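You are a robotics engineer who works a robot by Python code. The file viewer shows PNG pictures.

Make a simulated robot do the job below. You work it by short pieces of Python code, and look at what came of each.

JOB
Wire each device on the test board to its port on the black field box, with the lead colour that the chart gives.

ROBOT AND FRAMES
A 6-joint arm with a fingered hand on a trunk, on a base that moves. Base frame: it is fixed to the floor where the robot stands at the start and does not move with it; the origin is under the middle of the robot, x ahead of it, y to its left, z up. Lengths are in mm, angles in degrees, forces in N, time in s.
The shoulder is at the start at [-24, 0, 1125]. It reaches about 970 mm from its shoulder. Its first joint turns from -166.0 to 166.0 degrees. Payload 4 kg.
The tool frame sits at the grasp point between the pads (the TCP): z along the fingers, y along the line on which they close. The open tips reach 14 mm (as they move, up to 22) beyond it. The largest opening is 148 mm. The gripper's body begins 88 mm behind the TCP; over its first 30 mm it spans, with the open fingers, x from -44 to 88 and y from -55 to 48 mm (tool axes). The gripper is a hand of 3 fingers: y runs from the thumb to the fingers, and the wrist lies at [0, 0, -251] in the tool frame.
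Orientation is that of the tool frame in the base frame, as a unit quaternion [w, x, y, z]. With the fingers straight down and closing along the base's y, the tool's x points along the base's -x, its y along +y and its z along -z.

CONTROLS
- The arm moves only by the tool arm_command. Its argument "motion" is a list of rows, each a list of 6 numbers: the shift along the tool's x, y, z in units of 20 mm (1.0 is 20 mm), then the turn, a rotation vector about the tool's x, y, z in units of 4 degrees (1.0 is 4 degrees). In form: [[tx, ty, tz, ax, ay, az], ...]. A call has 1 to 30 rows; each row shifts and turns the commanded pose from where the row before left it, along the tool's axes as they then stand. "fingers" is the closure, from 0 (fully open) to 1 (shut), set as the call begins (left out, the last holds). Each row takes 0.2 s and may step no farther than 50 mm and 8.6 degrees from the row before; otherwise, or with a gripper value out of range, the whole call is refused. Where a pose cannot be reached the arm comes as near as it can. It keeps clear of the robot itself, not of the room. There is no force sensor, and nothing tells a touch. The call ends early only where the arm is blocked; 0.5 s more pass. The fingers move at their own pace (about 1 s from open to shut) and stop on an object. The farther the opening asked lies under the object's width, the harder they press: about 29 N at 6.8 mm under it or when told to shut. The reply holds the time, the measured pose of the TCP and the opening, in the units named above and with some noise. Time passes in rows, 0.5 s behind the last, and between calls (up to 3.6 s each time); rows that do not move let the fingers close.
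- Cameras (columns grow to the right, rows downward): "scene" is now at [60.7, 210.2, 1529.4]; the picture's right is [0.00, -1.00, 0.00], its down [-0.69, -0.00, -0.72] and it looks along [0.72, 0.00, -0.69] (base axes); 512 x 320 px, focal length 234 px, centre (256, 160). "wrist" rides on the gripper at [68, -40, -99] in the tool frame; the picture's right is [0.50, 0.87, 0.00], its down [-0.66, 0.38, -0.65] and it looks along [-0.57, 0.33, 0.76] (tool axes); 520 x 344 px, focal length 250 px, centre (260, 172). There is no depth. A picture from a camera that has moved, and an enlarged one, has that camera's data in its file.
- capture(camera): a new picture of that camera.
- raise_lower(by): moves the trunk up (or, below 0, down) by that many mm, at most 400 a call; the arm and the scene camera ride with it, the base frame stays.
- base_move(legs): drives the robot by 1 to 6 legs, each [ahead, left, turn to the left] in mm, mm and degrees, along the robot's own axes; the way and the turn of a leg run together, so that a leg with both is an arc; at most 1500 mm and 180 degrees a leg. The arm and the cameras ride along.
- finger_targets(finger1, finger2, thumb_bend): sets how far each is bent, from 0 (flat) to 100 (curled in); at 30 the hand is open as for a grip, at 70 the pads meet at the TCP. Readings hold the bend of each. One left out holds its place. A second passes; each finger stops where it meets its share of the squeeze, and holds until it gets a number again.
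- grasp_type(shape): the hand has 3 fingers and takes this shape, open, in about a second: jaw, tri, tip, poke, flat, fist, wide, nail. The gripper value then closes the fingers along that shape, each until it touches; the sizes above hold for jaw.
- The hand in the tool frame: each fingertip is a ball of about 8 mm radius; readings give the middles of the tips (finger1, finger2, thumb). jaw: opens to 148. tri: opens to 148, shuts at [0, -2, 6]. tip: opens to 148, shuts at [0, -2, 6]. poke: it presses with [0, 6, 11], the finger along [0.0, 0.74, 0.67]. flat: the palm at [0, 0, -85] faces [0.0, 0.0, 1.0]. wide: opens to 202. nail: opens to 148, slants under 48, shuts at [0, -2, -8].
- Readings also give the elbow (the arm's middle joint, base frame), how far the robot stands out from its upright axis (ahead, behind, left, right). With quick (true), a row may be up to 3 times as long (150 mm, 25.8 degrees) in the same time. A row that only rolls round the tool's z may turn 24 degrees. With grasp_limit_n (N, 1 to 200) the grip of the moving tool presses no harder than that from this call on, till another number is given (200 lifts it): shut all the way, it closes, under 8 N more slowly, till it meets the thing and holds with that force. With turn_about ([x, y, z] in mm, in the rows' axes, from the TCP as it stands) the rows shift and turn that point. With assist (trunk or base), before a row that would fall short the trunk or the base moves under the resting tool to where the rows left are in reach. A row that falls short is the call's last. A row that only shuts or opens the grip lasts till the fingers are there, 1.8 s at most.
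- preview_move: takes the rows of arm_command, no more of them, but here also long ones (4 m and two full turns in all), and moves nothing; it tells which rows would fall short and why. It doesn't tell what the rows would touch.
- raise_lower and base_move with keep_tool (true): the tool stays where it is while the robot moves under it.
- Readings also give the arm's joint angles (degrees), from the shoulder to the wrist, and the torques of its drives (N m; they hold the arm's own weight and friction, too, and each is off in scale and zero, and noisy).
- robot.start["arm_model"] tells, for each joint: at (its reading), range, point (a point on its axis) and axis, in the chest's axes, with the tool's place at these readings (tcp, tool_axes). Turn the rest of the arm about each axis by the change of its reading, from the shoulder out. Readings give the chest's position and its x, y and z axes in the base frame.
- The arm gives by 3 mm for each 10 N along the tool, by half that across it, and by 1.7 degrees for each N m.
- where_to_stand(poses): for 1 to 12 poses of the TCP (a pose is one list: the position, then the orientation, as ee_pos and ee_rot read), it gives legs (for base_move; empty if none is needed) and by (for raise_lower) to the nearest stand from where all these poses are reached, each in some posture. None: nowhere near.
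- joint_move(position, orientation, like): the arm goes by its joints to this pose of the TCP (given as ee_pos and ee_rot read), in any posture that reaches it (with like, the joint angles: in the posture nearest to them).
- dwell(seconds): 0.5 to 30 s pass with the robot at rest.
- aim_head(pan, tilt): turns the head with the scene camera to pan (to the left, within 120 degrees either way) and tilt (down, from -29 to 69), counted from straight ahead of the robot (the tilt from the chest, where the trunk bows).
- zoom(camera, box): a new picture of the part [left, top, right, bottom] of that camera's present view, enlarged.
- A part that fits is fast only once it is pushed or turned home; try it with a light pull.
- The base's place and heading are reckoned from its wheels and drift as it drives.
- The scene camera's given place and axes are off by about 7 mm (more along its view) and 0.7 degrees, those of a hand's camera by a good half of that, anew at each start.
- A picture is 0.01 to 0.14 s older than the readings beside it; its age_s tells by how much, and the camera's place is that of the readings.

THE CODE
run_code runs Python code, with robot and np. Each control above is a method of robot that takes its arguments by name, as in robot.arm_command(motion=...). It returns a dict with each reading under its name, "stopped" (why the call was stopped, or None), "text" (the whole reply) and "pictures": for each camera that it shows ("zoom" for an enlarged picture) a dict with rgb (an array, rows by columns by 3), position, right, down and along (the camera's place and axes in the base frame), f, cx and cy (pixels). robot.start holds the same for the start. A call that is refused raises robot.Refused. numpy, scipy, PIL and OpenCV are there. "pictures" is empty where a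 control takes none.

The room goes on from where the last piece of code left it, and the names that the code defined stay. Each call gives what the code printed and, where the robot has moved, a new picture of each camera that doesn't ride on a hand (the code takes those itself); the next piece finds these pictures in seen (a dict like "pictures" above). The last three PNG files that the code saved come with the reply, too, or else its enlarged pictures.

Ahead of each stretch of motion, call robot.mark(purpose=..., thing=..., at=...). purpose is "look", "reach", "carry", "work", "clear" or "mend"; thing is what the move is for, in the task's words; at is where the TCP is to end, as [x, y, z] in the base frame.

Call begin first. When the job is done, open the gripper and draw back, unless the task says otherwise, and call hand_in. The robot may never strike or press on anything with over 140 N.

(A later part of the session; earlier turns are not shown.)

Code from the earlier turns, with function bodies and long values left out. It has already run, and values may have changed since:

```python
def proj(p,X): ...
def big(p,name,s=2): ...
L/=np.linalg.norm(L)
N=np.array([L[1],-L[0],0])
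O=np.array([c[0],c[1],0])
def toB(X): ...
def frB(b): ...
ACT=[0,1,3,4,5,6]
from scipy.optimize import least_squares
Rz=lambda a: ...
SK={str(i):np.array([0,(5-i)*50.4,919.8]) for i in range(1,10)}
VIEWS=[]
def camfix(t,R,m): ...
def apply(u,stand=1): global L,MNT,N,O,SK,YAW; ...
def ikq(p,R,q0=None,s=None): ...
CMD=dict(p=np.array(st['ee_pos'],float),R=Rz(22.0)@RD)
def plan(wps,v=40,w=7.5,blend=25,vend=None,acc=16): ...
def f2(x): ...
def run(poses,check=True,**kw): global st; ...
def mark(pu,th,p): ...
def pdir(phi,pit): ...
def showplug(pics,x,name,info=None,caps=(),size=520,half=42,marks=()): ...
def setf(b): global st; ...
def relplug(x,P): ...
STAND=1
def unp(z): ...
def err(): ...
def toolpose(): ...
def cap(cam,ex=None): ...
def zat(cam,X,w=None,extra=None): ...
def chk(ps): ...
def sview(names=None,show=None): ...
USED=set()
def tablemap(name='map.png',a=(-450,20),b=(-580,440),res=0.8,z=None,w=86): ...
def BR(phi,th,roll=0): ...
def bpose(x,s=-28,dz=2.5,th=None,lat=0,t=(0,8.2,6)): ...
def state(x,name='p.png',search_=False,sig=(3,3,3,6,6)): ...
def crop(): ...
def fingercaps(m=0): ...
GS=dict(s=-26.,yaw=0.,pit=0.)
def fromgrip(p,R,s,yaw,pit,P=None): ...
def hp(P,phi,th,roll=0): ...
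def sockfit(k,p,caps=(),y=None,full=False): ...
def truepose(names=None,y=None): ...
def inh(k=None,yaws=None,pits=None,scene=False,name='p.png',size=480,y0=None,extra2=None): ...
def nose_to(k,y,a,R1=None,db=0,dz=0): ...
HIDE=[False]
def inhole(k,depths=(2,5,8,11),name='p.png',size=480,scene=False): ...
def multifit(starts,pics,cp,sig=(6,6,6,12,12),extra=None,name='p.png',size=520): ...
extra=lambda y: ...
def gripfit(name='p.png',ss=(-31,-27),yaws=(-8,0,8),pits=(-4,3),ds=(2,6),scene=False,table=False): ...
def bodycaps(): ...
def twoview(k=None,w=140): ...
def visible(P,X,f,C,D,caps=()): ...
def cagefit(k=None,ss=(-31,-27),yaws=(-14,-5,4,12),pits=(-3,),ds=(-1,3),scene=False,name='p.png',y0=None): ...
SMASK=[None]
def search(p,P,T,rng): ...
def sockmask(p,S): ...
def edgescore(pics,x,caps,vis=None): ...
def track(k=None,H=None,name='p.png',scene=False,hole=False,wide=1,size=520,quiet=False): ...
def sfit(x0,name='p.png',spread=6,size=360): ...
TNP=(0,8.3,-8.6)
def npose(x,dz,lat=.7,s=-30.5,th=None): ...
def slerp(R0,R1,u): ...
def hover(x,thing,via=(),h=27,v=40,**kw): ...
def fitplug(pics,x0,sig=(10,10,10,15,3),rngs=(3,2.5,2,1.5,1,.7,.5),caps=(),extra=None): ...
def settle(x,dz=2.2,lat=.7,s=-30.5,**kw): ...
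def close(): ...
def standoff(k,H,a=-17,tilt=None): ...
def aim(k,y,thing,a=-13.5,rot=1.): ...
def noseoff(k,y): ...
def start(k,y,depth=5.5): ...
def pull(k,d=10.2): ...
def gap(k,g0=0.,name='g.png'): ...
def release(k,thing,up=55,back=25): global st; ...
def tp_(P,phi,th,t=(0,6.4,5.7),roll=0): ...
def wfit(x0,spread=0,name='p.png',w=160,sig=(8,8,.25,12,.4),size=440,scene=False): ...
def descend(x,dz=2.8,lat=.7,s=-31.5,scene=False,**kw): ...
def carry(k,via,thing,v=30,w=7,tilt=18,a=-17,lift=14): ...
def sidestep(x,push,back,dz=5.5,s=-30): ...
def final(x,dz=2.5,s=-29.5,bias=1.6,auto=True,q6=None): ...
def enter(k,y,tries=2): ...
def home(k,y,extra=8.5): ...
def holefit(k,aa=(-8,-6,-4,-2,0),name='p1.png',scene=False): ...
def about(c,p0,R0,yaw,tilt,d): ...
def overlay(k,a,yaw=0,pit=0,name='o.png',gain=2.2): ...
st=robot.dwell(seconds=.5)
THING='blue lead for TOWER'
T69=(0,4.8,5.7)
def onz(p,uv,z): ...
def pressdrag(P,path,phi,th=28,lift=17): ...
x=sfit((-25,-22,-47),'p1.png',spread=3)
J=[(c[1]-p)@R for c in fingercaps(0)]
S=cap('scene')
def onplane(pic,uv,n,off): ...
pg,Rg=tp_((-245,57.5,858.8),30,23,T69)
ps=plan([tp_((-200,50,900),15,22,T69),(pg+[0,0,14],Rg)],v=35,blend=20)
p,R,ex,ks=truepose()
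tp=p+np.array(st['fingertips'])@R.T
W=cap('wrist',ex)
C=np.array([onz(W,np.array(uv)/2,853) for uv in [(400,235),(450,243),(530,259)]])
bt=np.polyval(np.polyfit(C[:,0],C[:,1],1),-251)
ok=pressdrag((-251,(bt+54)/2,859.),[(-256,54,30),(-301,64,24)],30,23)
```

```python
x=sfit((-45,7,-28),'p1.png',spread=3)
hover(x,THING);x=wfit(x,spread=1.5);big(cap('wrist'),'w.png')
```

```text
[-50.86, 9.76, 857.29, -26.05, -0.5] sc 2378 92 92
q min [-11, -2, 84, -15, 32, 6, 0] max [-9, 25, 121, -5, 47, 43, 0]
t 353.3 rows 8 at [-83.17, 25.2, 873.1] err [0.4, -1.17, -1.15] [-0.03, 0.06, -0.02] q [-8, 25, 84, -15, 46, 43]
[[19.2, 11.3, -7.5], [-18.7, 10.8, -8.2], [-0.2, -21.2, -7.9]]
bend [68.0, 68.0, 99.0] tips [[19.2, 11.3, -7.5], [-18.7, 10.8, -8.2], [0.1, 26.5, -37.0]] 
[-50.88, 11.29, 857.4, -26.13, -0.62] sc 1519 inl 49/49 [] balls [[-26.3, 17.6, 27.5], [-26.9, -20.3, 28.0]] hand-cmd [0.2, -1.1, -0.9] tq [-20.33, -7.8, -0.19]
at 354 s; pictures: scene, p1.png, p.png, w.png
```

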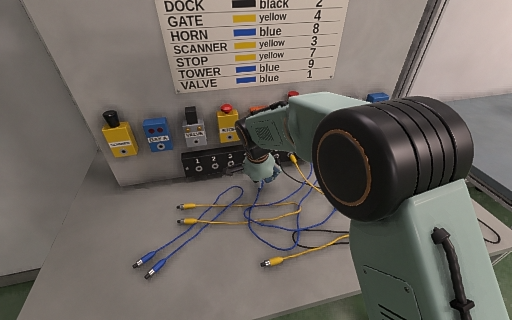

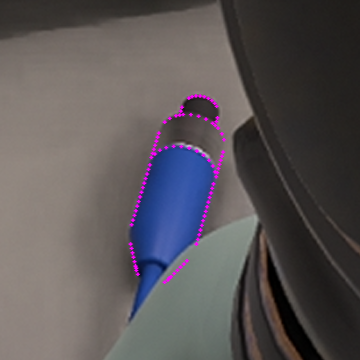

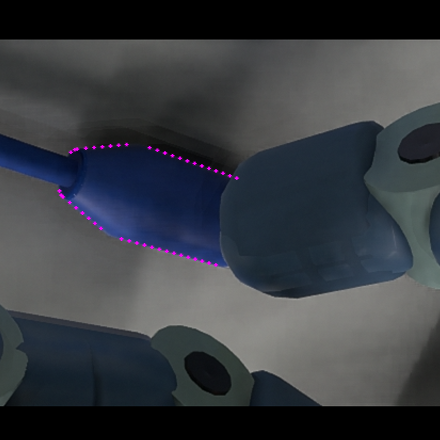

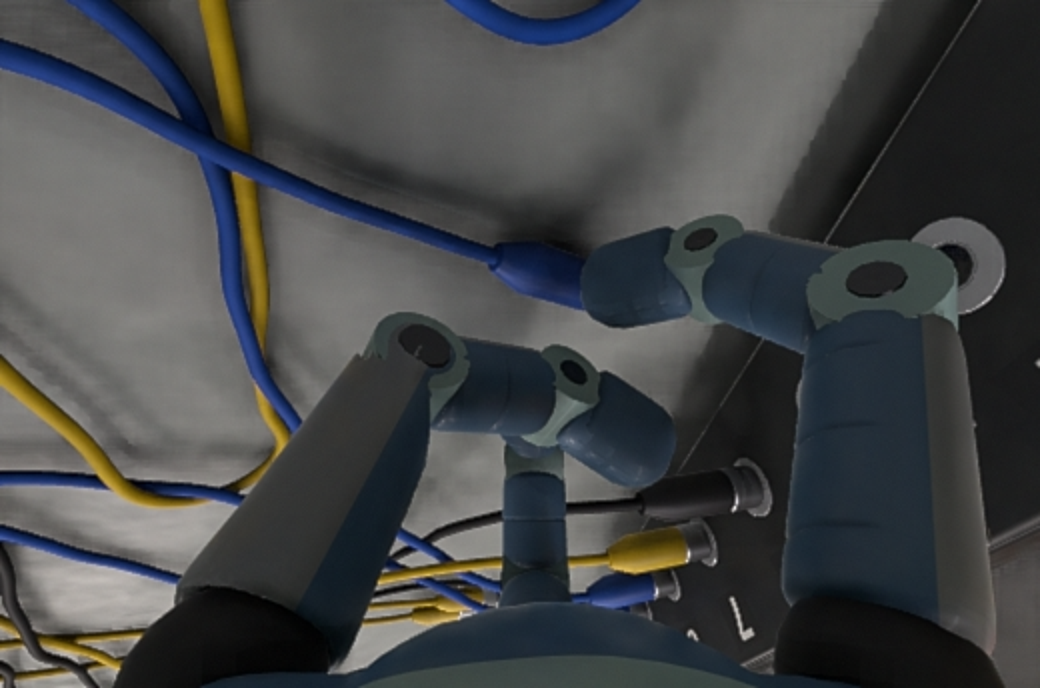

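```python
def grab(x,s=-31,dz=2.4,bias=1.6):
    """from the hover: down to 4 mm above the grip, measure, last correction, close"""
    B=GS['balls'];q6=st['joint torques'][5];dyaw=np.degrees(np.arctan2(B[0,0]-B[1,0],B[0,1]-B[1,1]))
    d=(s-B[:,0].mean())*pdir(x[3],0)+(bias/2-B[:,1].mean())*pdir(x[3]+90,0)+[0,0,dz+3-B[:,2].mean()];Q=Rz(dyaw);c=CMD['p']+CMD['R']@np.array(TNP);pg,Rg=c+d+Q@(CMD['p']-c),Q@CMD['R']
    mark('reach',THING,pg-[0,0,3]);run(plan([(pg+[0,0,12],Rg),(pg,Rg)],v=12,w=7,blend=5));x=wfit(x,spread=1.5)
    return final(x,dz,s,bias)
x,ok=grab(x);print(ok)
```

```text
t 355.5 rows 3 at [-85.76, 29.48, 853.2] err [0.79, -1.0, -0.01] [0.0, 0.06, -0.37] q [-9, 26, 86, -16, 43, 44]
[-50.86, 10.74, 857.13, -26.72, -0.74] sc 1826 inl 58/58 [] balls [[-30.7, 20.3, 6.2], [-30.5, -17.6, 6.7]] hand-cmd [0.8, -1.0, -0.0] tq [-20.3, -7.57, -0.25]
t 356.5 rows 2 at [-86.94, 27.9, 849.0] err [0.31, -2.01, 0.16] [-0.05, -0.0, -0.25] q [-9, 27, 87, -16, 43, 44]
[-51.51, 9.32, 857.4, -26.66, -0.37] sc 1935 inl 62/63 [] balls [[-31.0, 20.2, 2.2], [-31.0, -17.7, 2.8]] hand-cmd [0.3, -2.0, 0.2] tq [-20.56, -7.0, -0.1]
dq6 0.15
bend [74.0, 73.0, 100.0] tips [[12.5, 1.9, -12.8], [-12.5, 4.0, -9.3], [-0.6, 28.0, -40.7]] 
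[-0.13, -19.47, -0.83, -7.38, 0.01, 0.02, 0.03] [ 0.4 -1.7  0.1]
[(1655, [-55.8, 15.9, 857.5, -22.4, -3.6]), (1654, [-55.8, 15.9, 857.5, -22.4, -3.6]), (1651, [-55.7, 15.8, 857.4, -22.4, -3.5]), (1651, [-55.8, 15.9, 857.5, -22.4, -3.6])]
[-55.77, 15.91, 857.48, -22.39, -3.58] 56 56 sd [0.31, 0.44, 0.32, 0.26, 0.3]
[] balls [[-34.1, 12.3, 2.7], [-32.4, -12.9, -0.0]] in hand: yaw 3.2 tilt 19.6 [2.17, 33.76, 1.31]
True
at 358 s; pictures: scene, p.png
```

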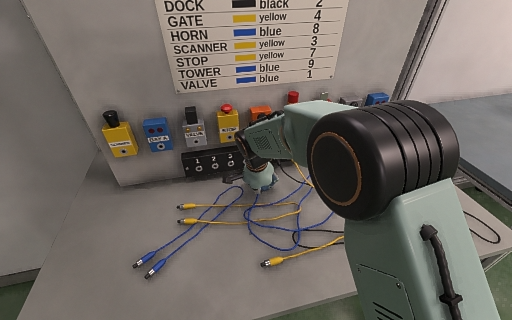

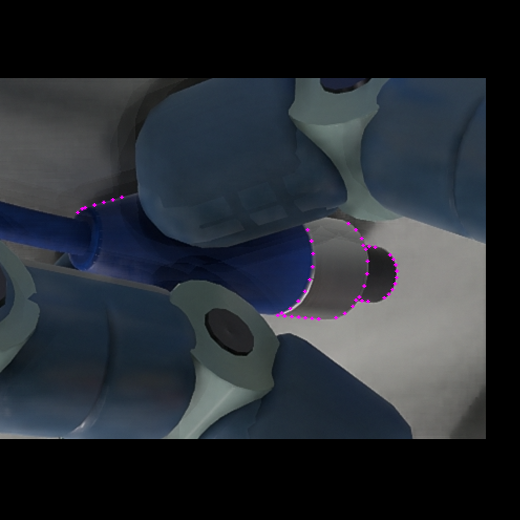

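```python
k='TOWER';y=carry(k,[([-100,-15,935],-35,17),([-105,-110,995],-45,19),([-100,-165,1012],-42,19),([-72,-108,1010],-6,18)],THING,v=26,w=7,tilt=19)
```

```text
q min [-9, 17, 70, -16, 44, -6, 0] max [10, 26, 86, 4, 58, 49, 0]
t 361.8 rows 18 at [-48.33, -102.37, 998.3] err [1.19, -1.76, 0.81] [0.07, 0.06, -0.26] q [8, 22, 70, 4, 58, -6]
[[13.5, 2.6, -11.9], [-13.4, 3.1, -9.1], [-0.6, 28.0, -40.7]]
['TOWER:32', 0.0] sc 1481 inl 54/55 pinch [-32.1, -0.4, 0.1] in hand: yaw -1.9 tilt 17.4 | ang [-5.4, 1.5] ring [-16.96, -4.66, 2.38] nose [-6.01, -5.7, 2.67] tq [0.83, -20.77, -8.3, 0.11, -0.35]
at 362 s; pictures: scene, w.png, p.png
```

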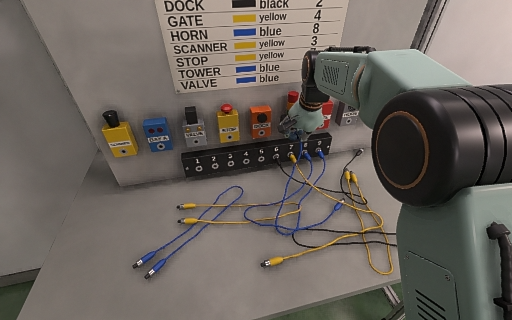

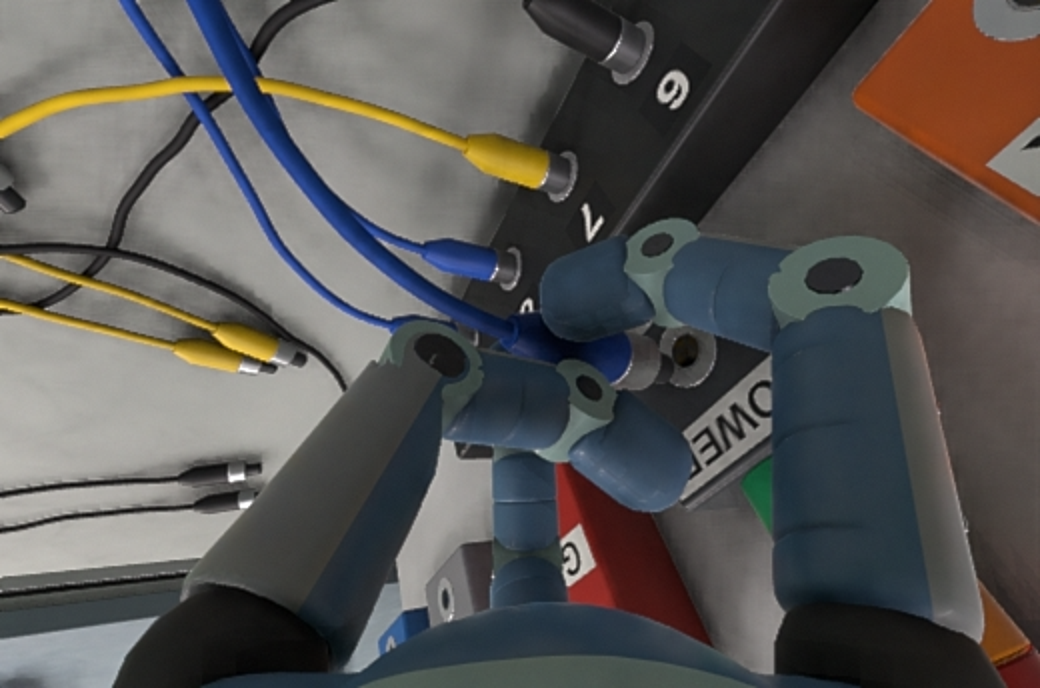

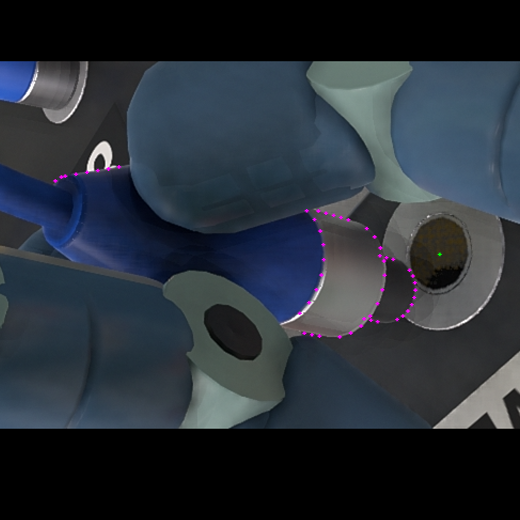

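```python
y,ok=enter(k,y);print(ok)
```

```text
t 362.7 rows 3 at [-46.34, -100.91, 996.3] err [1.11, -1.83, 0.41] [0.24, 0.26, -0.31] q [9, 24, 66, 6, 61, -12]
['TOWER:43', 0.01] sc 1593 inl 55/55 pinch [-31.9, -0.4, 0.1] in hand: yaw -1.9 tilt 17.2 | ang [-0.1, 0.0] ring [-14.67, -0.85, 0.15] nose [-3.67, -0.87, 0.15] tq [0.67, -20.5, -8.62, 0.12, -0.27]
t 363.9 rows 3 at [-39.81, -97.82, 996.6] err [-0.77, -0.3, 0.93] [0.15, 0.11, -0.2] q [8, 25, 64, 6, 62, -12]
['DOCK:32', 'GATE:39', 0.01] sc 1084 inl 42/44 pinch [-32.7, 0.2, 1.1] in hand: yaw -2.6 tilt 15.4 | ang [-0.7, 2.0] ring [-7.42, 0.29, -0.2] nose [3.58, 0.15, 0.18] tq [0.89, -20.93, -9.84, 0.19, -1.1]
hand off line [1.47, 0.16] [[12.9, 1.6, -11.6], [-13.2, 2.2, -8.9]]
True
at 364 s; pictures: scene, p1.png, p2.png
```

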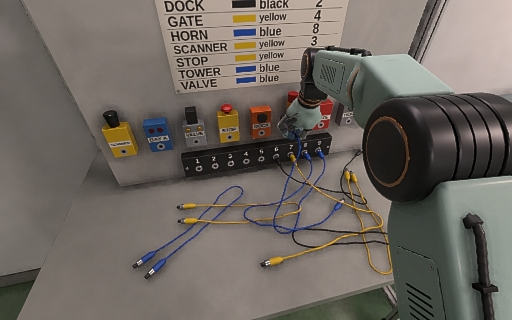

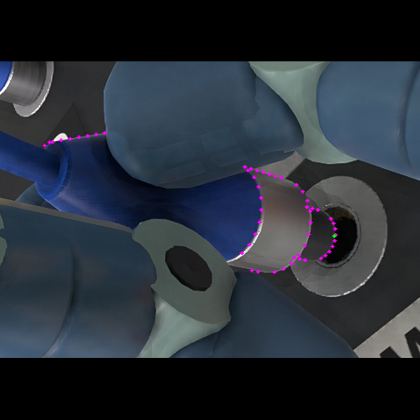

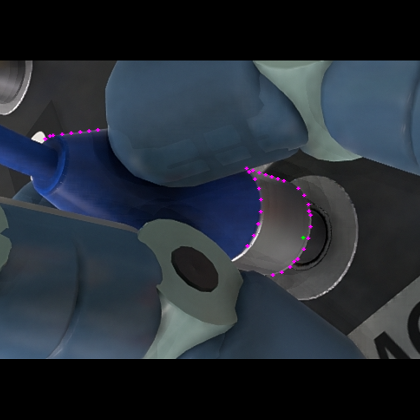

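```python
def hfit(k,aa,name='p1.png'):
    p,R,ex,ks=truepose();tp=p+np.array(st['fingertips'])@R.T;cp=fingercaps(-2)+bodycaps();P=tp[:2].mean(0)
    pics=[zat('wrist',frB(SK[k])-20*N,130,ex)]
    def extra(y): f=pdir(*y[3:5])@Rz(YAW);q=relplug(y,P);return np.r_[(y[:3]-f*y[0]/f[0]-SK[k])[1:]/.5,y[3]/5,y[4]/5,q[1]/1.,(q[2]+.5)/3]
    SMASK[0]=k;HIDE[0]=True
    try:
        C=[]
        for a in aa:
            for yw,pt in ((0,0),(3,-3),(-3,3),(0,-6)):
                y,inf=fitplug(pics,np.r_[SK[k]+[a,0,0],yw,pt],sig=(6,6,6,10,10),caps=cp,rngs=(1.5,1,.6),extra=extra);C.append((edgescore(pics,y,cp)[0]-4*(extra(y)**2).sum(),y))
        C.sort(key=lambda c:-c[0]);y=C[0][1];showplug(pics,y,name,caps=cp,size=440,half=34,marks=[frB(SK[k])])
    finally: SMASK[0]=None;HIDE[0]=False
    f=pdir(*y[3:5])@R;GS.update(p=p,R=R,y=y,H=((frB(y[:3])-p)@R,f))
    print(ks,round(C[0][0]),'ring',f2(y[:3]-SK[k]),'ang',y[3:].round(1),'balls',relplug(y,tp[:2]).round(1).tolist(),'tips',st['fingertips'],'F %.1f'%((GS['q6']-st['joint torques'][5])/.235));return y
def push(k,y,D,g=.6,dz=0,name='p1.png'):
    t=toB(frB(y[:3])-32*pdir(*y[3:5]))-SK[k];c=(-t[1]*L-[0,0,t[2]])*g+[0,0,dz];p0=CMD['p'];R0=CMD['R'];n=max(1,int(np.ceil(abs(D)/3.3)))
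    run([(p0+N*D*u+c*min(1,2*u),R0) for u in np.arange(1,n+1)/n]);return hfit(k,np.arange(max(y[0],-8),.9,2.) if y[0]<-1 else (-1,0),name)
y=push(k,y,13,dz=-.3);g=gap(k,max(0,-y[0]))
```

```text
t 364.9 rows 4 at [-26.37, -98.17, 997.7] err [-0.98, 0.03, 1.39] [0.26, 0.32, -0.23] q [8, 28, 59, 5, 64, -11]
['GATE:55', 0.0] 825 ring [-3.44, 0.41, 0.4] ang [-1.5 -0.9] balls [[-25.4, 13.1, 1.6], [-27.6, -11.0, 0.4]] tips [[12.9, 1.6, -11.6], [-11.1, -2.2, -11.7], [-0.6, 28.0, -40.7]] F 5.8
gap 3.51 q 55 [0.57, -0.7] tq [0.39, -22.77, -10.03, 0.2, -1.64]
at 365 s; pictures: scene, p1.png, g.png
```

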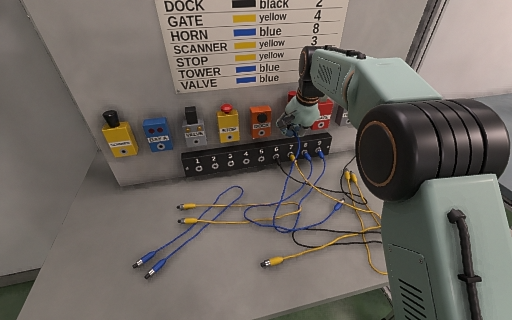

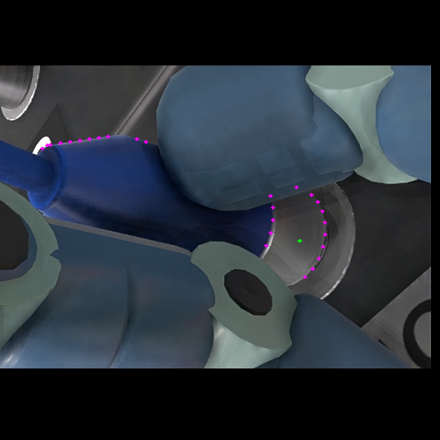

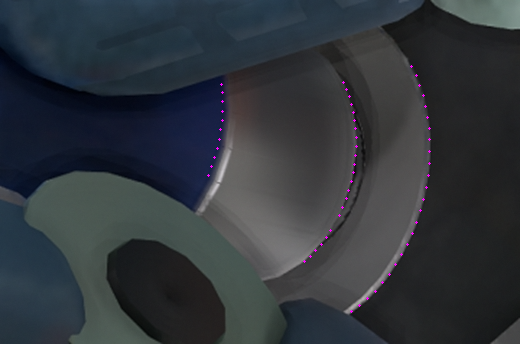

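```python
y=push(k,y,6,dz=-.5);g=gap(k,max(0,-y[0]));big(cap('wrist'),'w.png')
```

```text
t 365.8 rows 2 at [-22.81, -100.04, 995.5] err [-2.62, -0.93, 0.18] [0.13, 0.0, -0.07] q [8, 29, 58, 5, 64, -11]
['GATE:67', 0.01] 773 ring [-4.03, -0.19, 0.1] ang [-1.6 -0.6] balls [[-21.0, 11.6, 1.9], [-22.5, -11.5, -1.1]] tips [[12.7, 2.0, -13.6], [-10.3, -1.7, -11.7], [-0.1, 26.7, -42.0]] F 10.0
gap 3.45 q 44 [-0.26, -0.61] tq [1.27, -22.06, -11.76, 0.23, -2.63]
at 366 s; pictures: scene, p1.png, g.png, w.png
```

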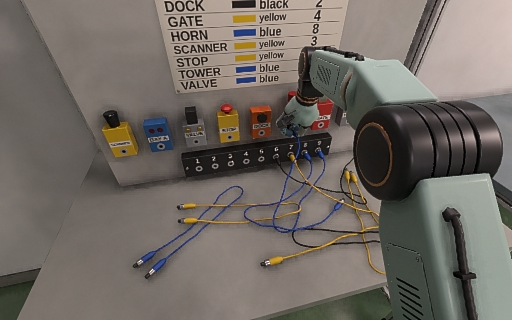

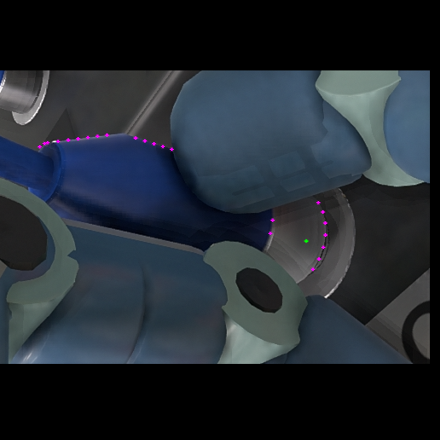

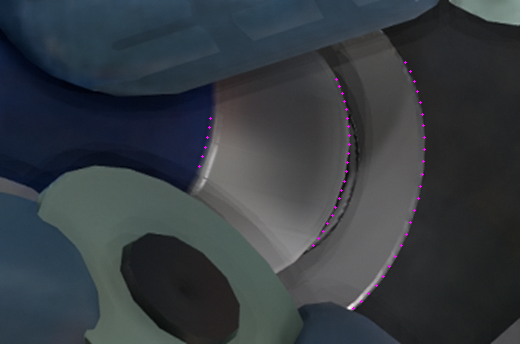

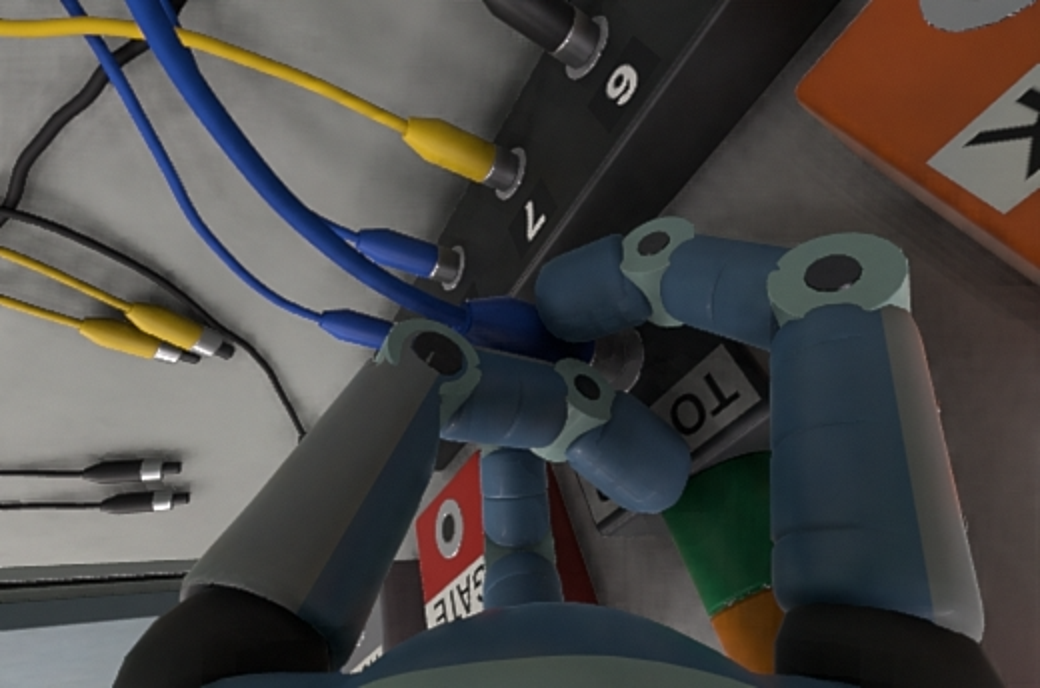

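```python
def tocone(k,y,unload=5,th=20):
    global st
    pg,Rg=tp_(SK[k]+[y[0]-32.5,0,-1.4],0,th,(0,10,6.3));mark('work',THING,pg);p0=CMD['p'];R0=CMD['R']
    run([(p0-unload*N*.6,R0),(p0-unload*N,R0)]);setf([63,63,None])
    run(plan([(CMD['p']+(pg-CMD['p'])*[.65,.65,.3],Rg),(pg,Rg)],v=9,w=3,blend=4));GS['q6']=st['joint torques'][5]
    y=hfit(k,(y[0]-1,y[0]+.5),'p2.png');return y
y=tocone(k,np.r_[-3.6,y[1:]]);big(cap('wrist'),'w.png')
```

```text
t 366.5 rows 2 at [-24.44, -99.27, 994.8] err [-0.0, -0.2, -0.11] [0.18, 0.0, -0.04] q [8, 28, 59, 5, 64, -12]
bend [65.0, 64.0, 100.0] tips [[17.5, 8.9, 2.1], [-18.5, 9.8, 3.5], [0.2, 27.9, -38.3]] 
t 369.0 rows 4 at [-47.04, -101.05, 1009.6] err [1.45, -1.32, 0.76] [0.09, 0.13, -0.2] q [8, 22, 69, 5, 58, -10]
['HORN:66', 0.0] 1966 ring [-3.27, -0.27, -0.23] ang [-0.8  1.3] balls [[-31.1, 16.2, 2.9], [-31.2, -21.0, 0.7]] tips [[18.0, 11.5, 4.4], [-19.2, 10.3, 6.3], [0.3, 29.1, -38.8]] F 0.0
at 369 s; pictures: scene, p2.png, w.png
```

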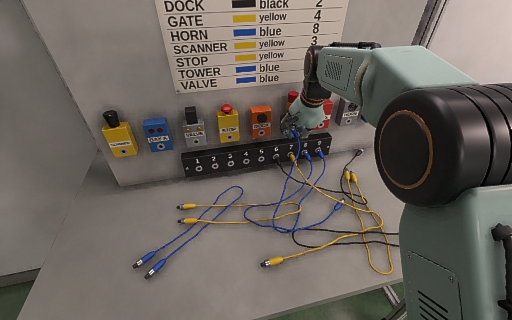

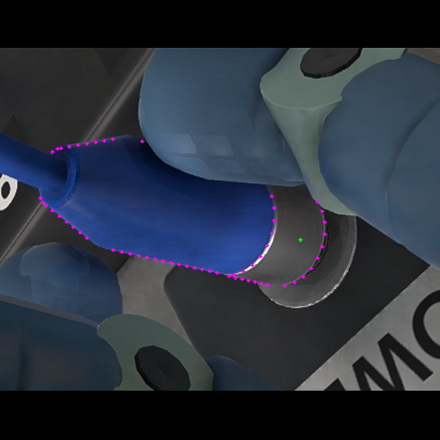

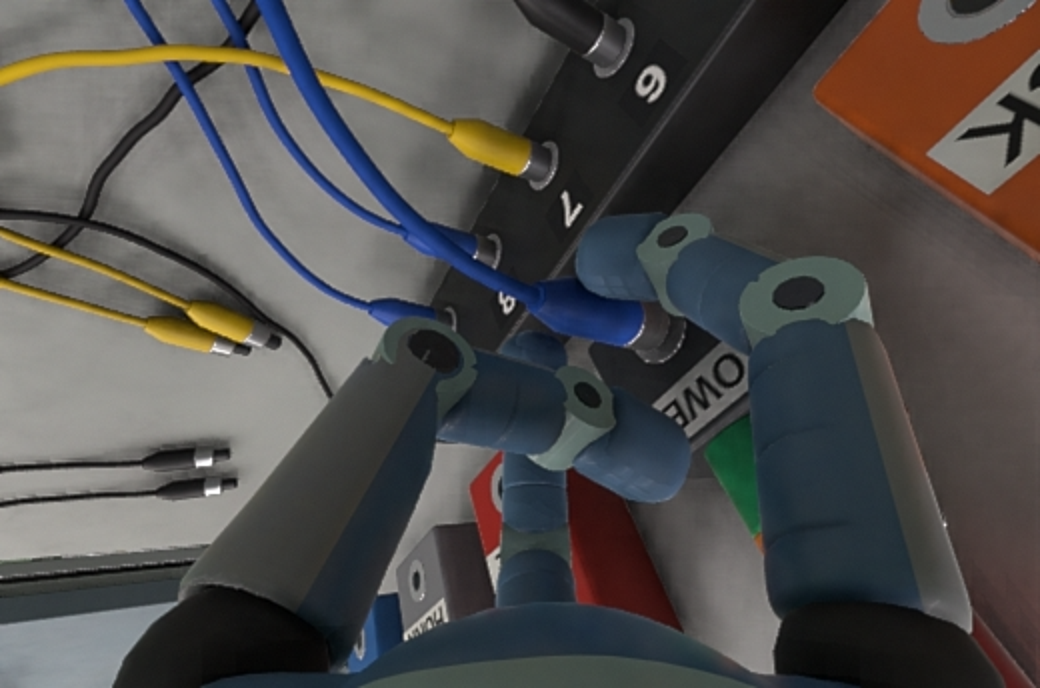

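```python
def conegrip(k,y,s=-32.7,dz=-.3):
    p,R=GS['p'],GS['R'];tp=np.array(st['fingertips'])[:2];m=(tp.mean(0)+[0,10,6.3])/2;q=relplug(y,p+R@m);d=(s-q[0])*N-q[1]*L+[0,0,dz-q[2]]
    if np.linalg.norm(d)>1.2: run([(CMD['p']+d,CMD['R'])])
    setf([100,100,None]);GS['q6']=st['joint torques'][5];return hfit(k,(y[0]-2,y[0]),'p2.png')
y=conegrip(k,y)
q=relplug(y,GS['p']+GS['R']@np.array(st['fingertips'])[:2].mean(0))
if -42<q[0]<-35 and abs(q[2])<3 and y[0]>-6: y=push(k,y,-y[0]+13,g=.5,dz=0)
```

```text
t 369.5 rows 1 at [-49.15, -98.26, 1008.6] err [0.71, -0.88, 1.54] [0.05, 0.08, -0.17] q [8, 21, 69, 5, 58, -10]
bend [71.0, 72.0, 100.0] tips [[9.5, 0.7, 1.2], [-8.1, 1.2, 1.1], [0.2, 28.7, -38.7]] 
['HORN:63', 0.0] 1109 ring [-4.05, 0.48, -0.3] ang [-1.   1.5] balls [[-43.5, 9.2, 1.6], [-42.8, -8.4, 1.9]] tips [[9.5, 0.7, 1.2], [-8.1, 1.2, 1.1], [0.2, 28.7, -38.7]] F 0.0
at 371 s; pictures: scene, p2.png
```

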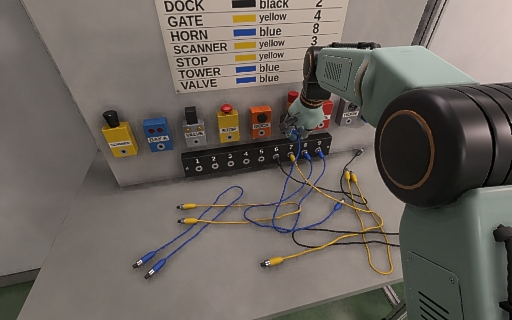

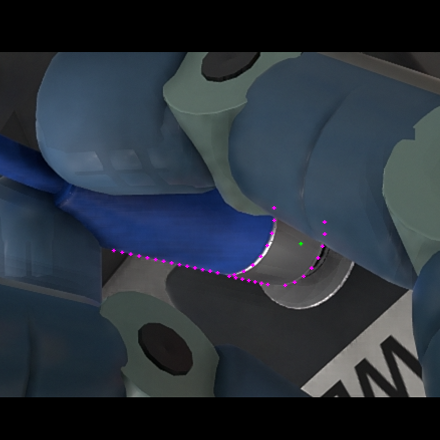

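```python
y=push(k,y,18,g=.2,dz=0)
```

```text
t 372.3 rows 6 at [-36.47, -100.25, 1010.3] err [-5.11, -2.04, 2.16] [0.03, 0.3, -0.24] q [8, 24, 65, 5, 60, -9]
['GATE:26', 'HORN:61', 0.05] 822 ring [-0.07, 0.16, -0.07] ang [-2.7 -1.2] balls [[-42.8, 9.7, 0.2], [-41.0, -9.9, 2.6]] tips [[11.9, -6.4, -0.7], [-7.8, -4.6, -2.6], [0.5, 28.9, -37.5]] F 13.7
at 372 s; pictures: scene, p1.png
```

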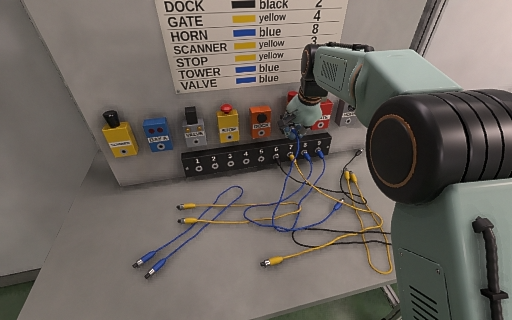

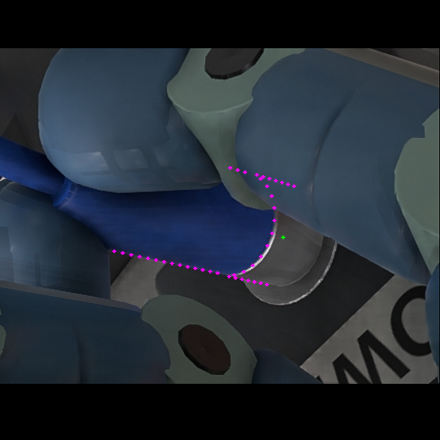

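```python
def pull2(k,d):
    p0=CMD['p'];R0=CMD['R'];run([(p0-N*d*u,R0) for u in (.25,.55,.82,1)]);return hfit(k,(-2,0),'p2.png')
y=pull2(k,20)
```

```text
t 373.4 rows 4 at [-47.6, -99.21, 1007.3] err [3.59, -1.31, 0.16] [0.1, -0.1, -0.28] q [8, 21, 70, 5, 58, -10]
['HORN:69', 0.01] 867 ring [-0.42, -0.02, 0.05] ang [-2.9  0.4] balls [[-44.5, 8.9, 1.3], [-43.4, -9.3, 1.4]] tips [[11.2, 3.3, 1.0], [-7.0, 3.6, 0.9], [0.5, 28.9, -37.5]] F -6.1
at 373 s; pictures: scene, p2.png
```

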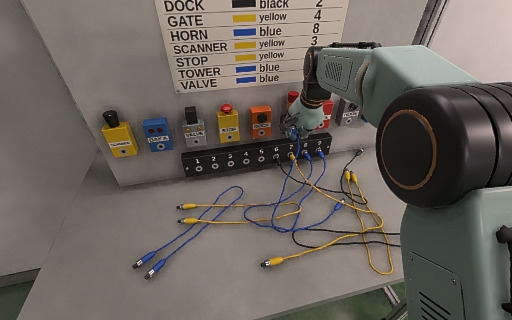

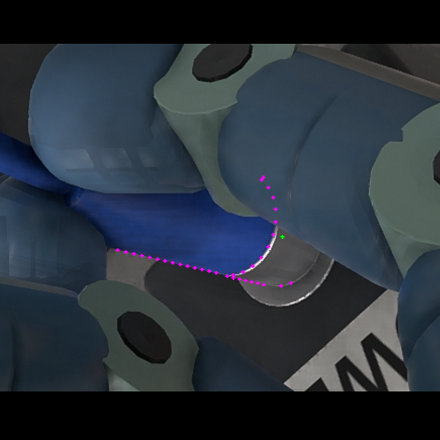

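```python
def release2(k,back=22,up=40):
    setf([63,63,None]);p2=CMD['p']-back*N+[0,0,up];mark('clear',THING,p2)
    run(plan([(CMD['p']-6*N+[0,0,12],CMD['R']),(p2,CMD['R'])],v=25,blend=6,acc=9));USED.add(k)
release2(k)
tablemap('map.png',a=(-480,40),b=(-620,200),res=0.75,z=855);big(cap('scene'),'s.png');big(cap('wrist'),'w.png')
```

```text
bend [63.0, 63.0, 100.0] tips [[19.3, 9.8, 4.8], [-18.7, 11.1, 6.8], [-0.7, 28.5, -39.5]] 
t 376.2 rows 5 at [-72.61, -99.49, 1049.7] err [0.91, -1.9, 2.02] [0.01, 0.11, -0.28] q [9, 17, 71, 5, 62, -10]
at 376 s; pictures: scene, map.png, s.png, w.png
```

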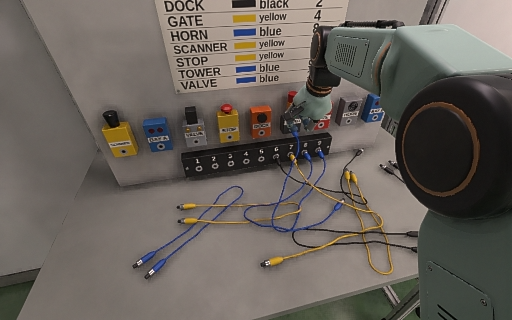

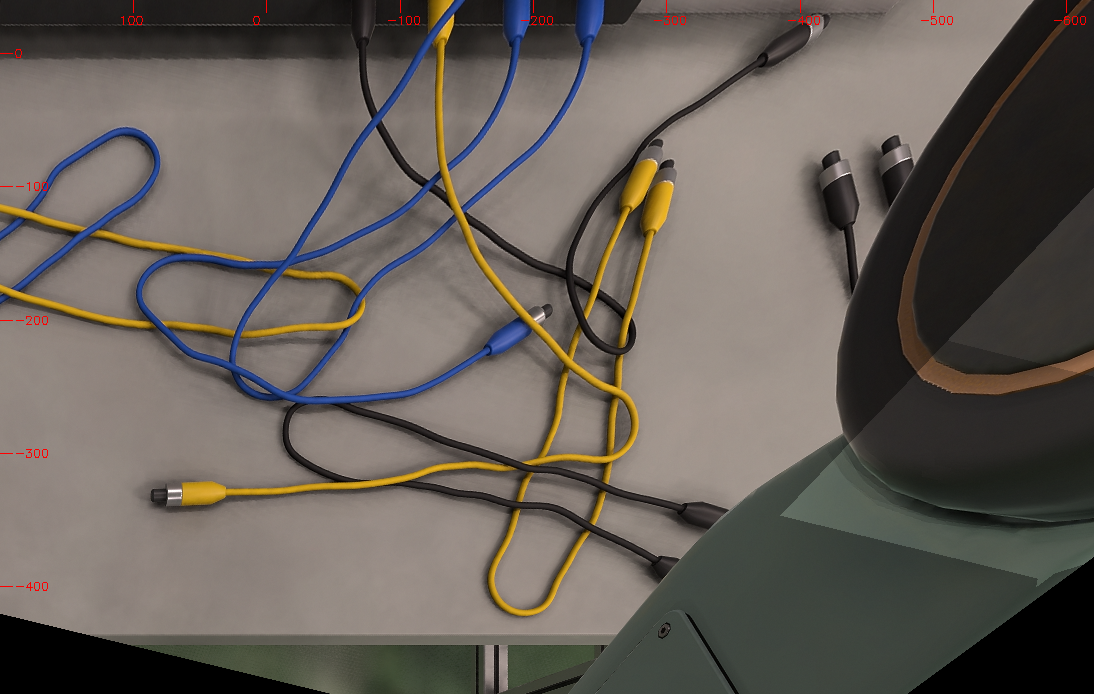

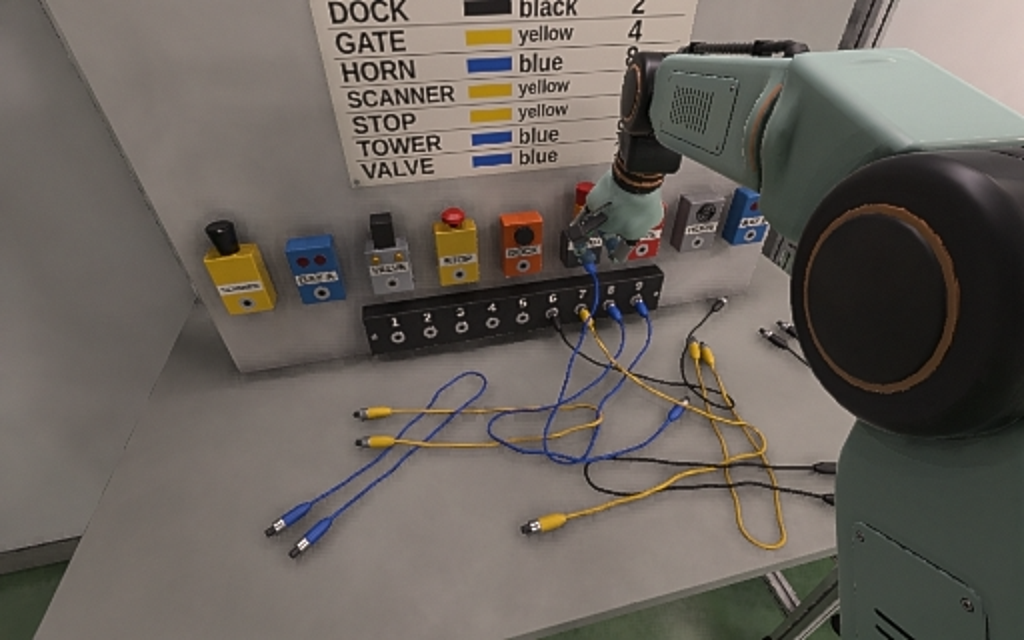

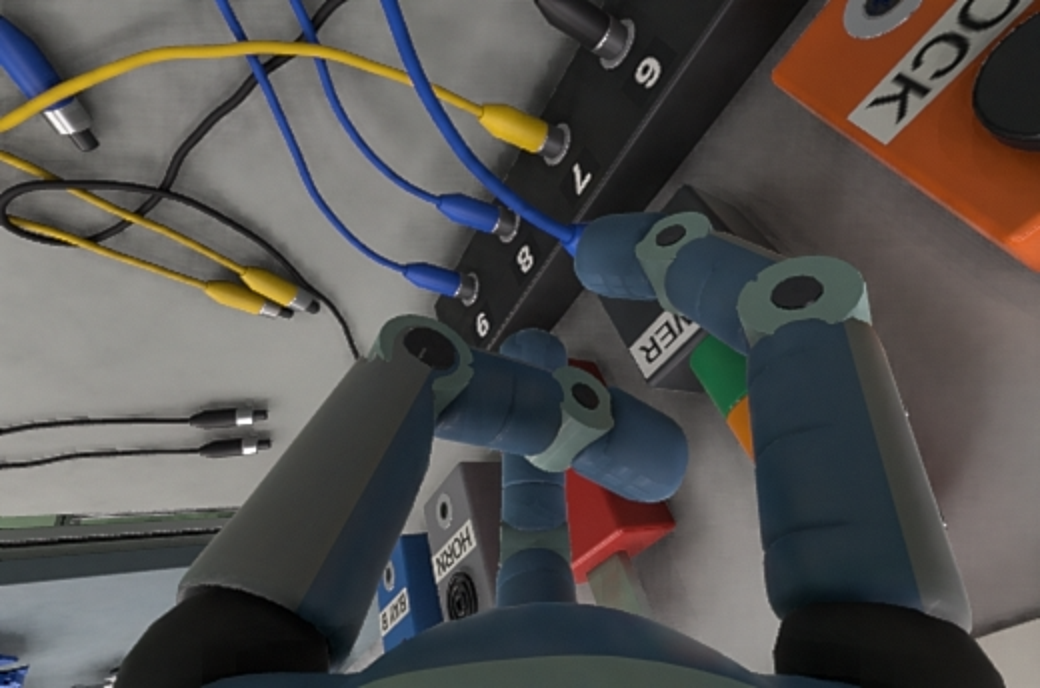

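```python
print(STAND,O,N,L,YAW,MNT,len(VIEWS))
print(toB(np.r_[st['robot x, y, heading'][:2],0]),toB(cap('scene')['position']),st['stands out'])
```

```text
1 [678.8 379.7   0. ] [0.9 0.4 0. ] [-0.4  0.9  0. ] 21.947653561959513 {'wrist': array([-2.6,  3.2, -2.5,  0.3, -0.4,  0.2]), 'scene': array([ 4.5, -3.8, -1.5,  0. , -0.5, -0. ])} 16
[-672.7  -25.3    0. ] [-598.4  159.9 1400.9] [628.0, 317.0, 353.0, 260.0]
at 376 s; pictures: none, as the robot has not moved
```

```python
T={'K2b':tp_((-2,-380,859),-40,36),'K2b30':tp_((-2,-380,859),-30,32),'BAYB':hp((-22,-400,1008),0,18),'BAYBj':tp_((-30,-400,1008),0,28),'high':tp_((-150,-470,1100),-20,30),'K1a':hp((-110,-431,858),12,16),'K1b':hp((-100,-476,858),12,16),'K3a':hp((-343,-325,858),-105,16),'K3b':hp((-388,-303,858),-125,16),'Y1':hp((-98,-277,858),-24,16),'4':hp((-22,52,904),0,18),'2':hp((-22,156,904),0,18),'DOCK':hp((-22,0,1008),0,18),'STOP':hp((-22,100,1008),0,18),'B3b':hp((-213,-180,858),-55,16)}
for sh in (145,):
    for n,(p,R) in T.items():
        best=min([ikq(p+sh*L,R,[q1,30,0,80,0,45,j7]) for q1 in (0,) for j7 in (0,100)],key=lambda r:r[1]);print(sh,n,np.round(best[0][ACT]).astype(int).tolist(),round(best[1],1))
print([ (j['range']) for j in robot.start['arm_model']['joints']] if 'joints' in robot.start['arm_model'] else robot.start['arm_model'])
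```

```text
145 K2b [11, 34, 79, -33, 28, 55] 0.0
145 K2b30 [14, 33, 78, -13, 27, 27] 0.0
145 BAYB [23, 38, 42, 12, 73, -24] 0.0
145 BAYBj [25, 26, 65, 20, 54, -32] 0.0
145 high [36, 9, 79, 17, 54, -20] 0.0
145 K1a [29, 33, 77, 21, 49, -53] 0.0
145 K1b [32, 39, 68, 21, 54, -54] 0.0
145 K3a [14, 6, 124, -20, 41, 106] 0.0
145 K3b [13, 3, 128, -17, 45, 125] 0.0
145 Y1 [9, 25, 90, -4, 38, 18] 0.0
145 4 [-21, 39, 58, -12, 56, 26] 0.0
145 2 [-30, 50, 37, -15, 67, 32] 0.0
145 DOCK [-17, 33, 52, -9, 67, 18] 0.0
145 STOP [-26, 43, 33, -13, 77, 26] 0.0
145 B3b [-6, 13, 111, -25, 39, 79] 0.0
{'at': [25.93, -6.45, 0.0, 75.71, 3.42, 103.85, -114.92], 'range': [[-164.0, 164.0], [-84.0, 118.0], [0.0, 0.0], [2.0, 147.0], [-164.0, 164.0], [-115.0, 115.0], [-172.0, 172.0]], 'point': [[30.0, 0.0, -167.5], [30.0, 0.0, 0.0], [18.7, 5.5, 111.6], [26.1, 1.9, 376.3], [107.0, -37.5, 451.0], [304.7, -133.6, 534.3], [314.0, -133.6, 464.9]], 'axis': [[0.0, 0.0, -1.0], [0.4373, 0.8993, 0.0], [0.0, 0.0, 0.0], [0.4373, 0.8993, 0.0], [0.841, -0.409, 0.3542], [0.4175, 0.9069, 0.0557], [0.1327, -0.0002, -0.9912]], 'slides': [False, False, False, False, False, False, False], 'tcp': [337.9, -133.6, 285.8], 'tool_axes': [[-0.9912, -0.0001, -0.1327], [0.0, 1.0, -0.0002], [0.1327, -0.0002, -0.9912]]}
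at 376 s; pictures: none, as the robot has not moved
```

```python
THING='black lead for BAY B'
def rebase(leg):
    """drive; the commanded pose rides along"""
    global st
    b0=st['robot x, y, heading'];st=robot.base_move(legs=[leg]);b1=st['robot x, y, heading'];Q=Rz(b1[2]-b0[2])
    CMD['p']=np.r_[b1[:2],0]+Q@(CMD['p']-np.r_[b0[:2],0]);CMD['R']=Q@CMD['R'];print(st['stopped'],b0,b1,err())
def reboard(show=None):
    """board pose from the scene camera, mount held"""
    global O,N,L,YAW
    for it in range(2):
        n=len(VIEWS);ob=sview([q for q in SK if q not in USED],show=show);v=VIEWS[-1];del VIEWS[n:]
        ks=list(ob);S=np.array([SK[q] for q in ks]);oo=np.array([ob[q] for q in ks])
        def f(z):
            t,R=camfix(v['t'],v['R'],MNT['scene']+z[3:]);P=S@Rz(YAW+z[2]).T+O+z[0]*N+z[1]*L;c=(P-t)@R
            return np.r_[((c[:,:2]/c[:,2:]-oo)*c[:,2:]).ravel()/.08,z[:3]/[30,30,3],z[3:]/np.array([.8,.8,.8,.07,.07,.07])]
        s=least_squares(f,np.zeros(9),loss='soft_l1');z=s.x;O=O+z[0]*N+z[1]*L;YAW+=z[2];N=Rz(YAW)[:,0];L=Rz(YAW)[:,1];print(ks,z.round(2),np.abs(s.fun[:-9]).max()*.08)
mark('reach',THING,CMD['p']-145*L);rebase([0,-145,0]);reboard('g.png')
tablemap('map.png',a=(-480,40),b=(-680,100),res=0.75,z=855);big(cap('wrist'),'w.png')
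```

```text
None [64.3, 104.8, 22.0] [117.0, -30.1, 22.1] (array([ 2. , -2.1,  1. ]), array([ 0.1,  0.2, -0.4]))
['1', '2', '3', '4', '5', 'SCANNER', 'BAYA', 'VALVE', 'STOP', 'DOCK', 'GATE', 'BAYB'] [ 0.7 -0.5 -0.1 -0.   0.1  0.1  0.  -0.   0. ] 0.03830421250684211
['1', '2', '3', '4', '5', 'SCANNER', 'BAYA', 'VALVE', 'STOP', 'DOCK', 'GATE', 'BAYB'] [-0.1  0.  -0.   0.   0.   0.  -0.  -0.   0. ] 0.029546493596029417
at 378 s; pictures: scene, g.png, map.png, w.png
```

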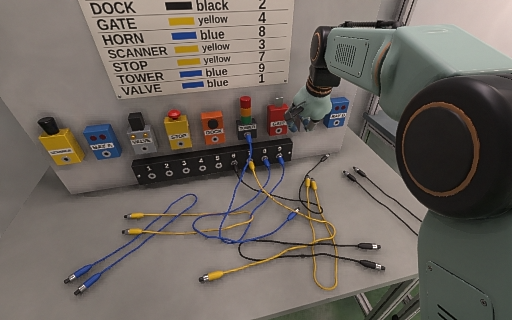

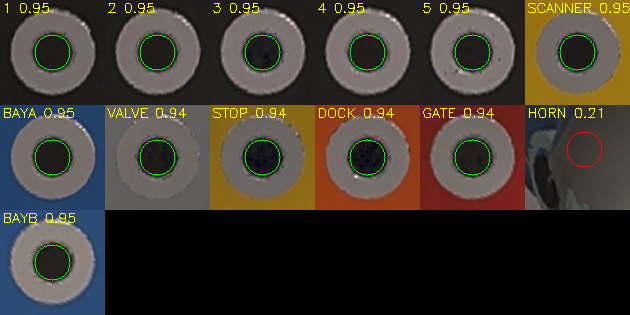

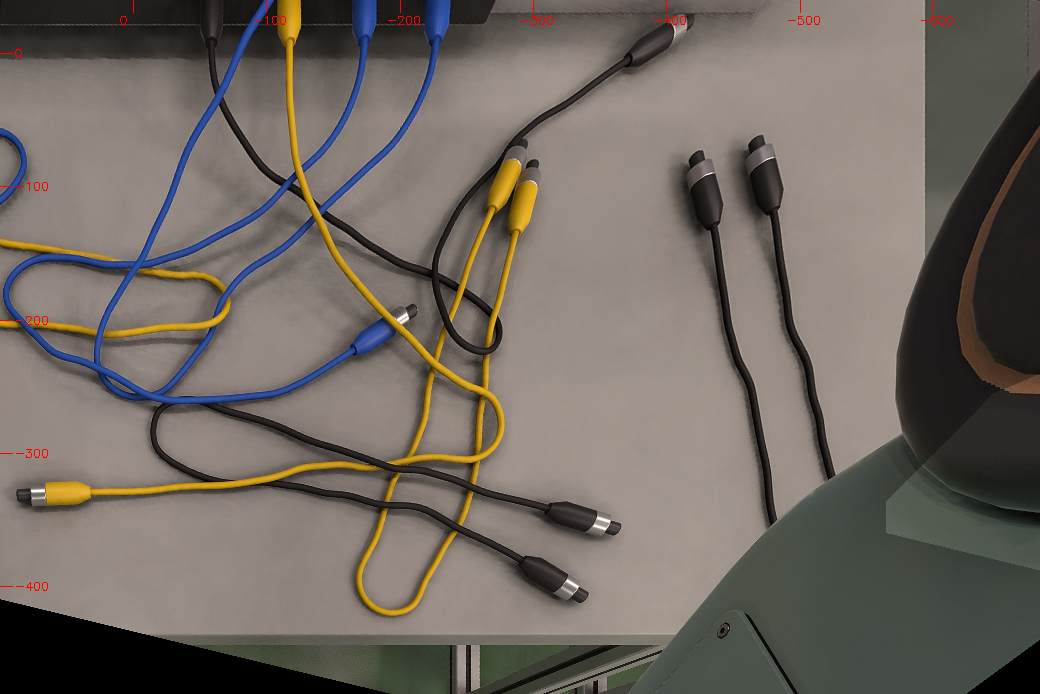

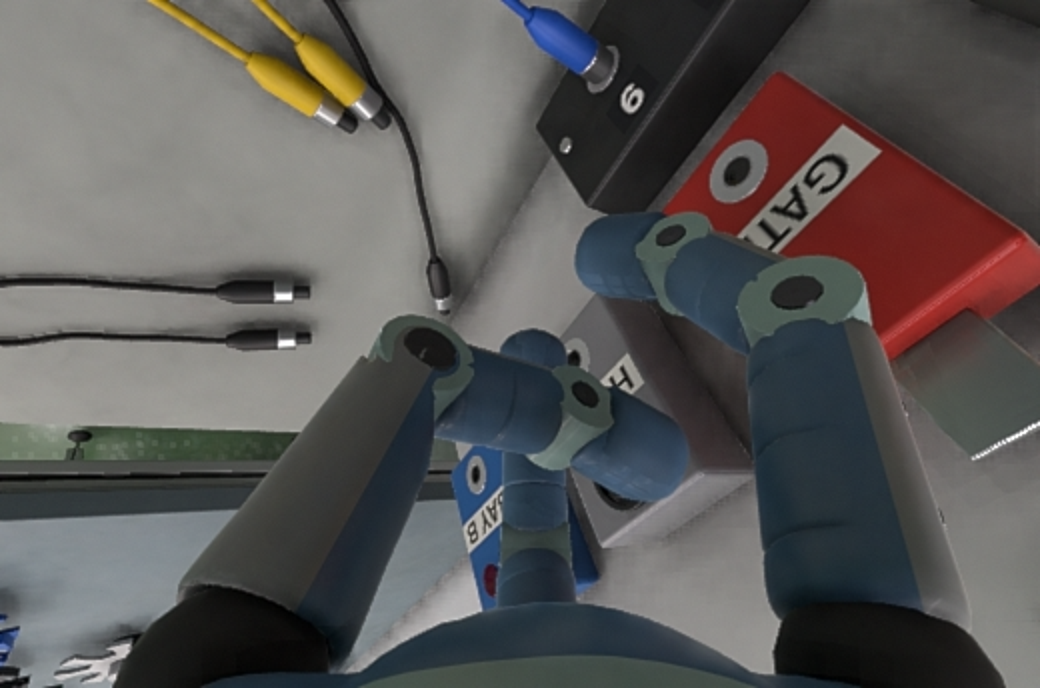

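```python
p,R,ex,ks=truepose();W=cap('wrist',ex);print(ks)
def ona(p,uv,a):
    d=p['along']+(uv[0]-p['cx'])/p['f']*p['right']+(uv[1]-p['cy'])/p['f']*p['down'];o=toB(p['position']);return toB(p['position']+d*(a-o[0])/(d@N))
print([onz(W,np.array(u)/2,850).round(1) for u in ((500,240),(540,185),(465,295))],[ona(W,np.array(u)/2,1).round(1) for u in ((780,72),(665,210),(1035,238),(537,128),(590,205))])
x=sfit((20,-410,-53),'p1.png',spread=4)
big(zat('wrist',frB([10,-395,857]),87,ex),'w.png',2);big(zat('scene',frB([10,-395,857]),64),'s.png',2)
```

```text
['GATE:31', 'BAYB:62', 0.02]
[array([  34.9, -343.2,  850. ]), array([  39.5, -293.6,  850. ]), array([  33.4, -399.7,  850. ])] [array([   1. , -171. ,  993.3]), array([   1. , -226.9,  992.1]), array([   1. , -170.1, 1082.4]), array([   1. , -253. ,  875.8]), array([   1. , -252. ,  952.8])]
[15.87, -405.7, 857.28, -57.58, -0.47] sc 2526 100 100
at 378 s; pictures: p1.png, w.png, s.png
```

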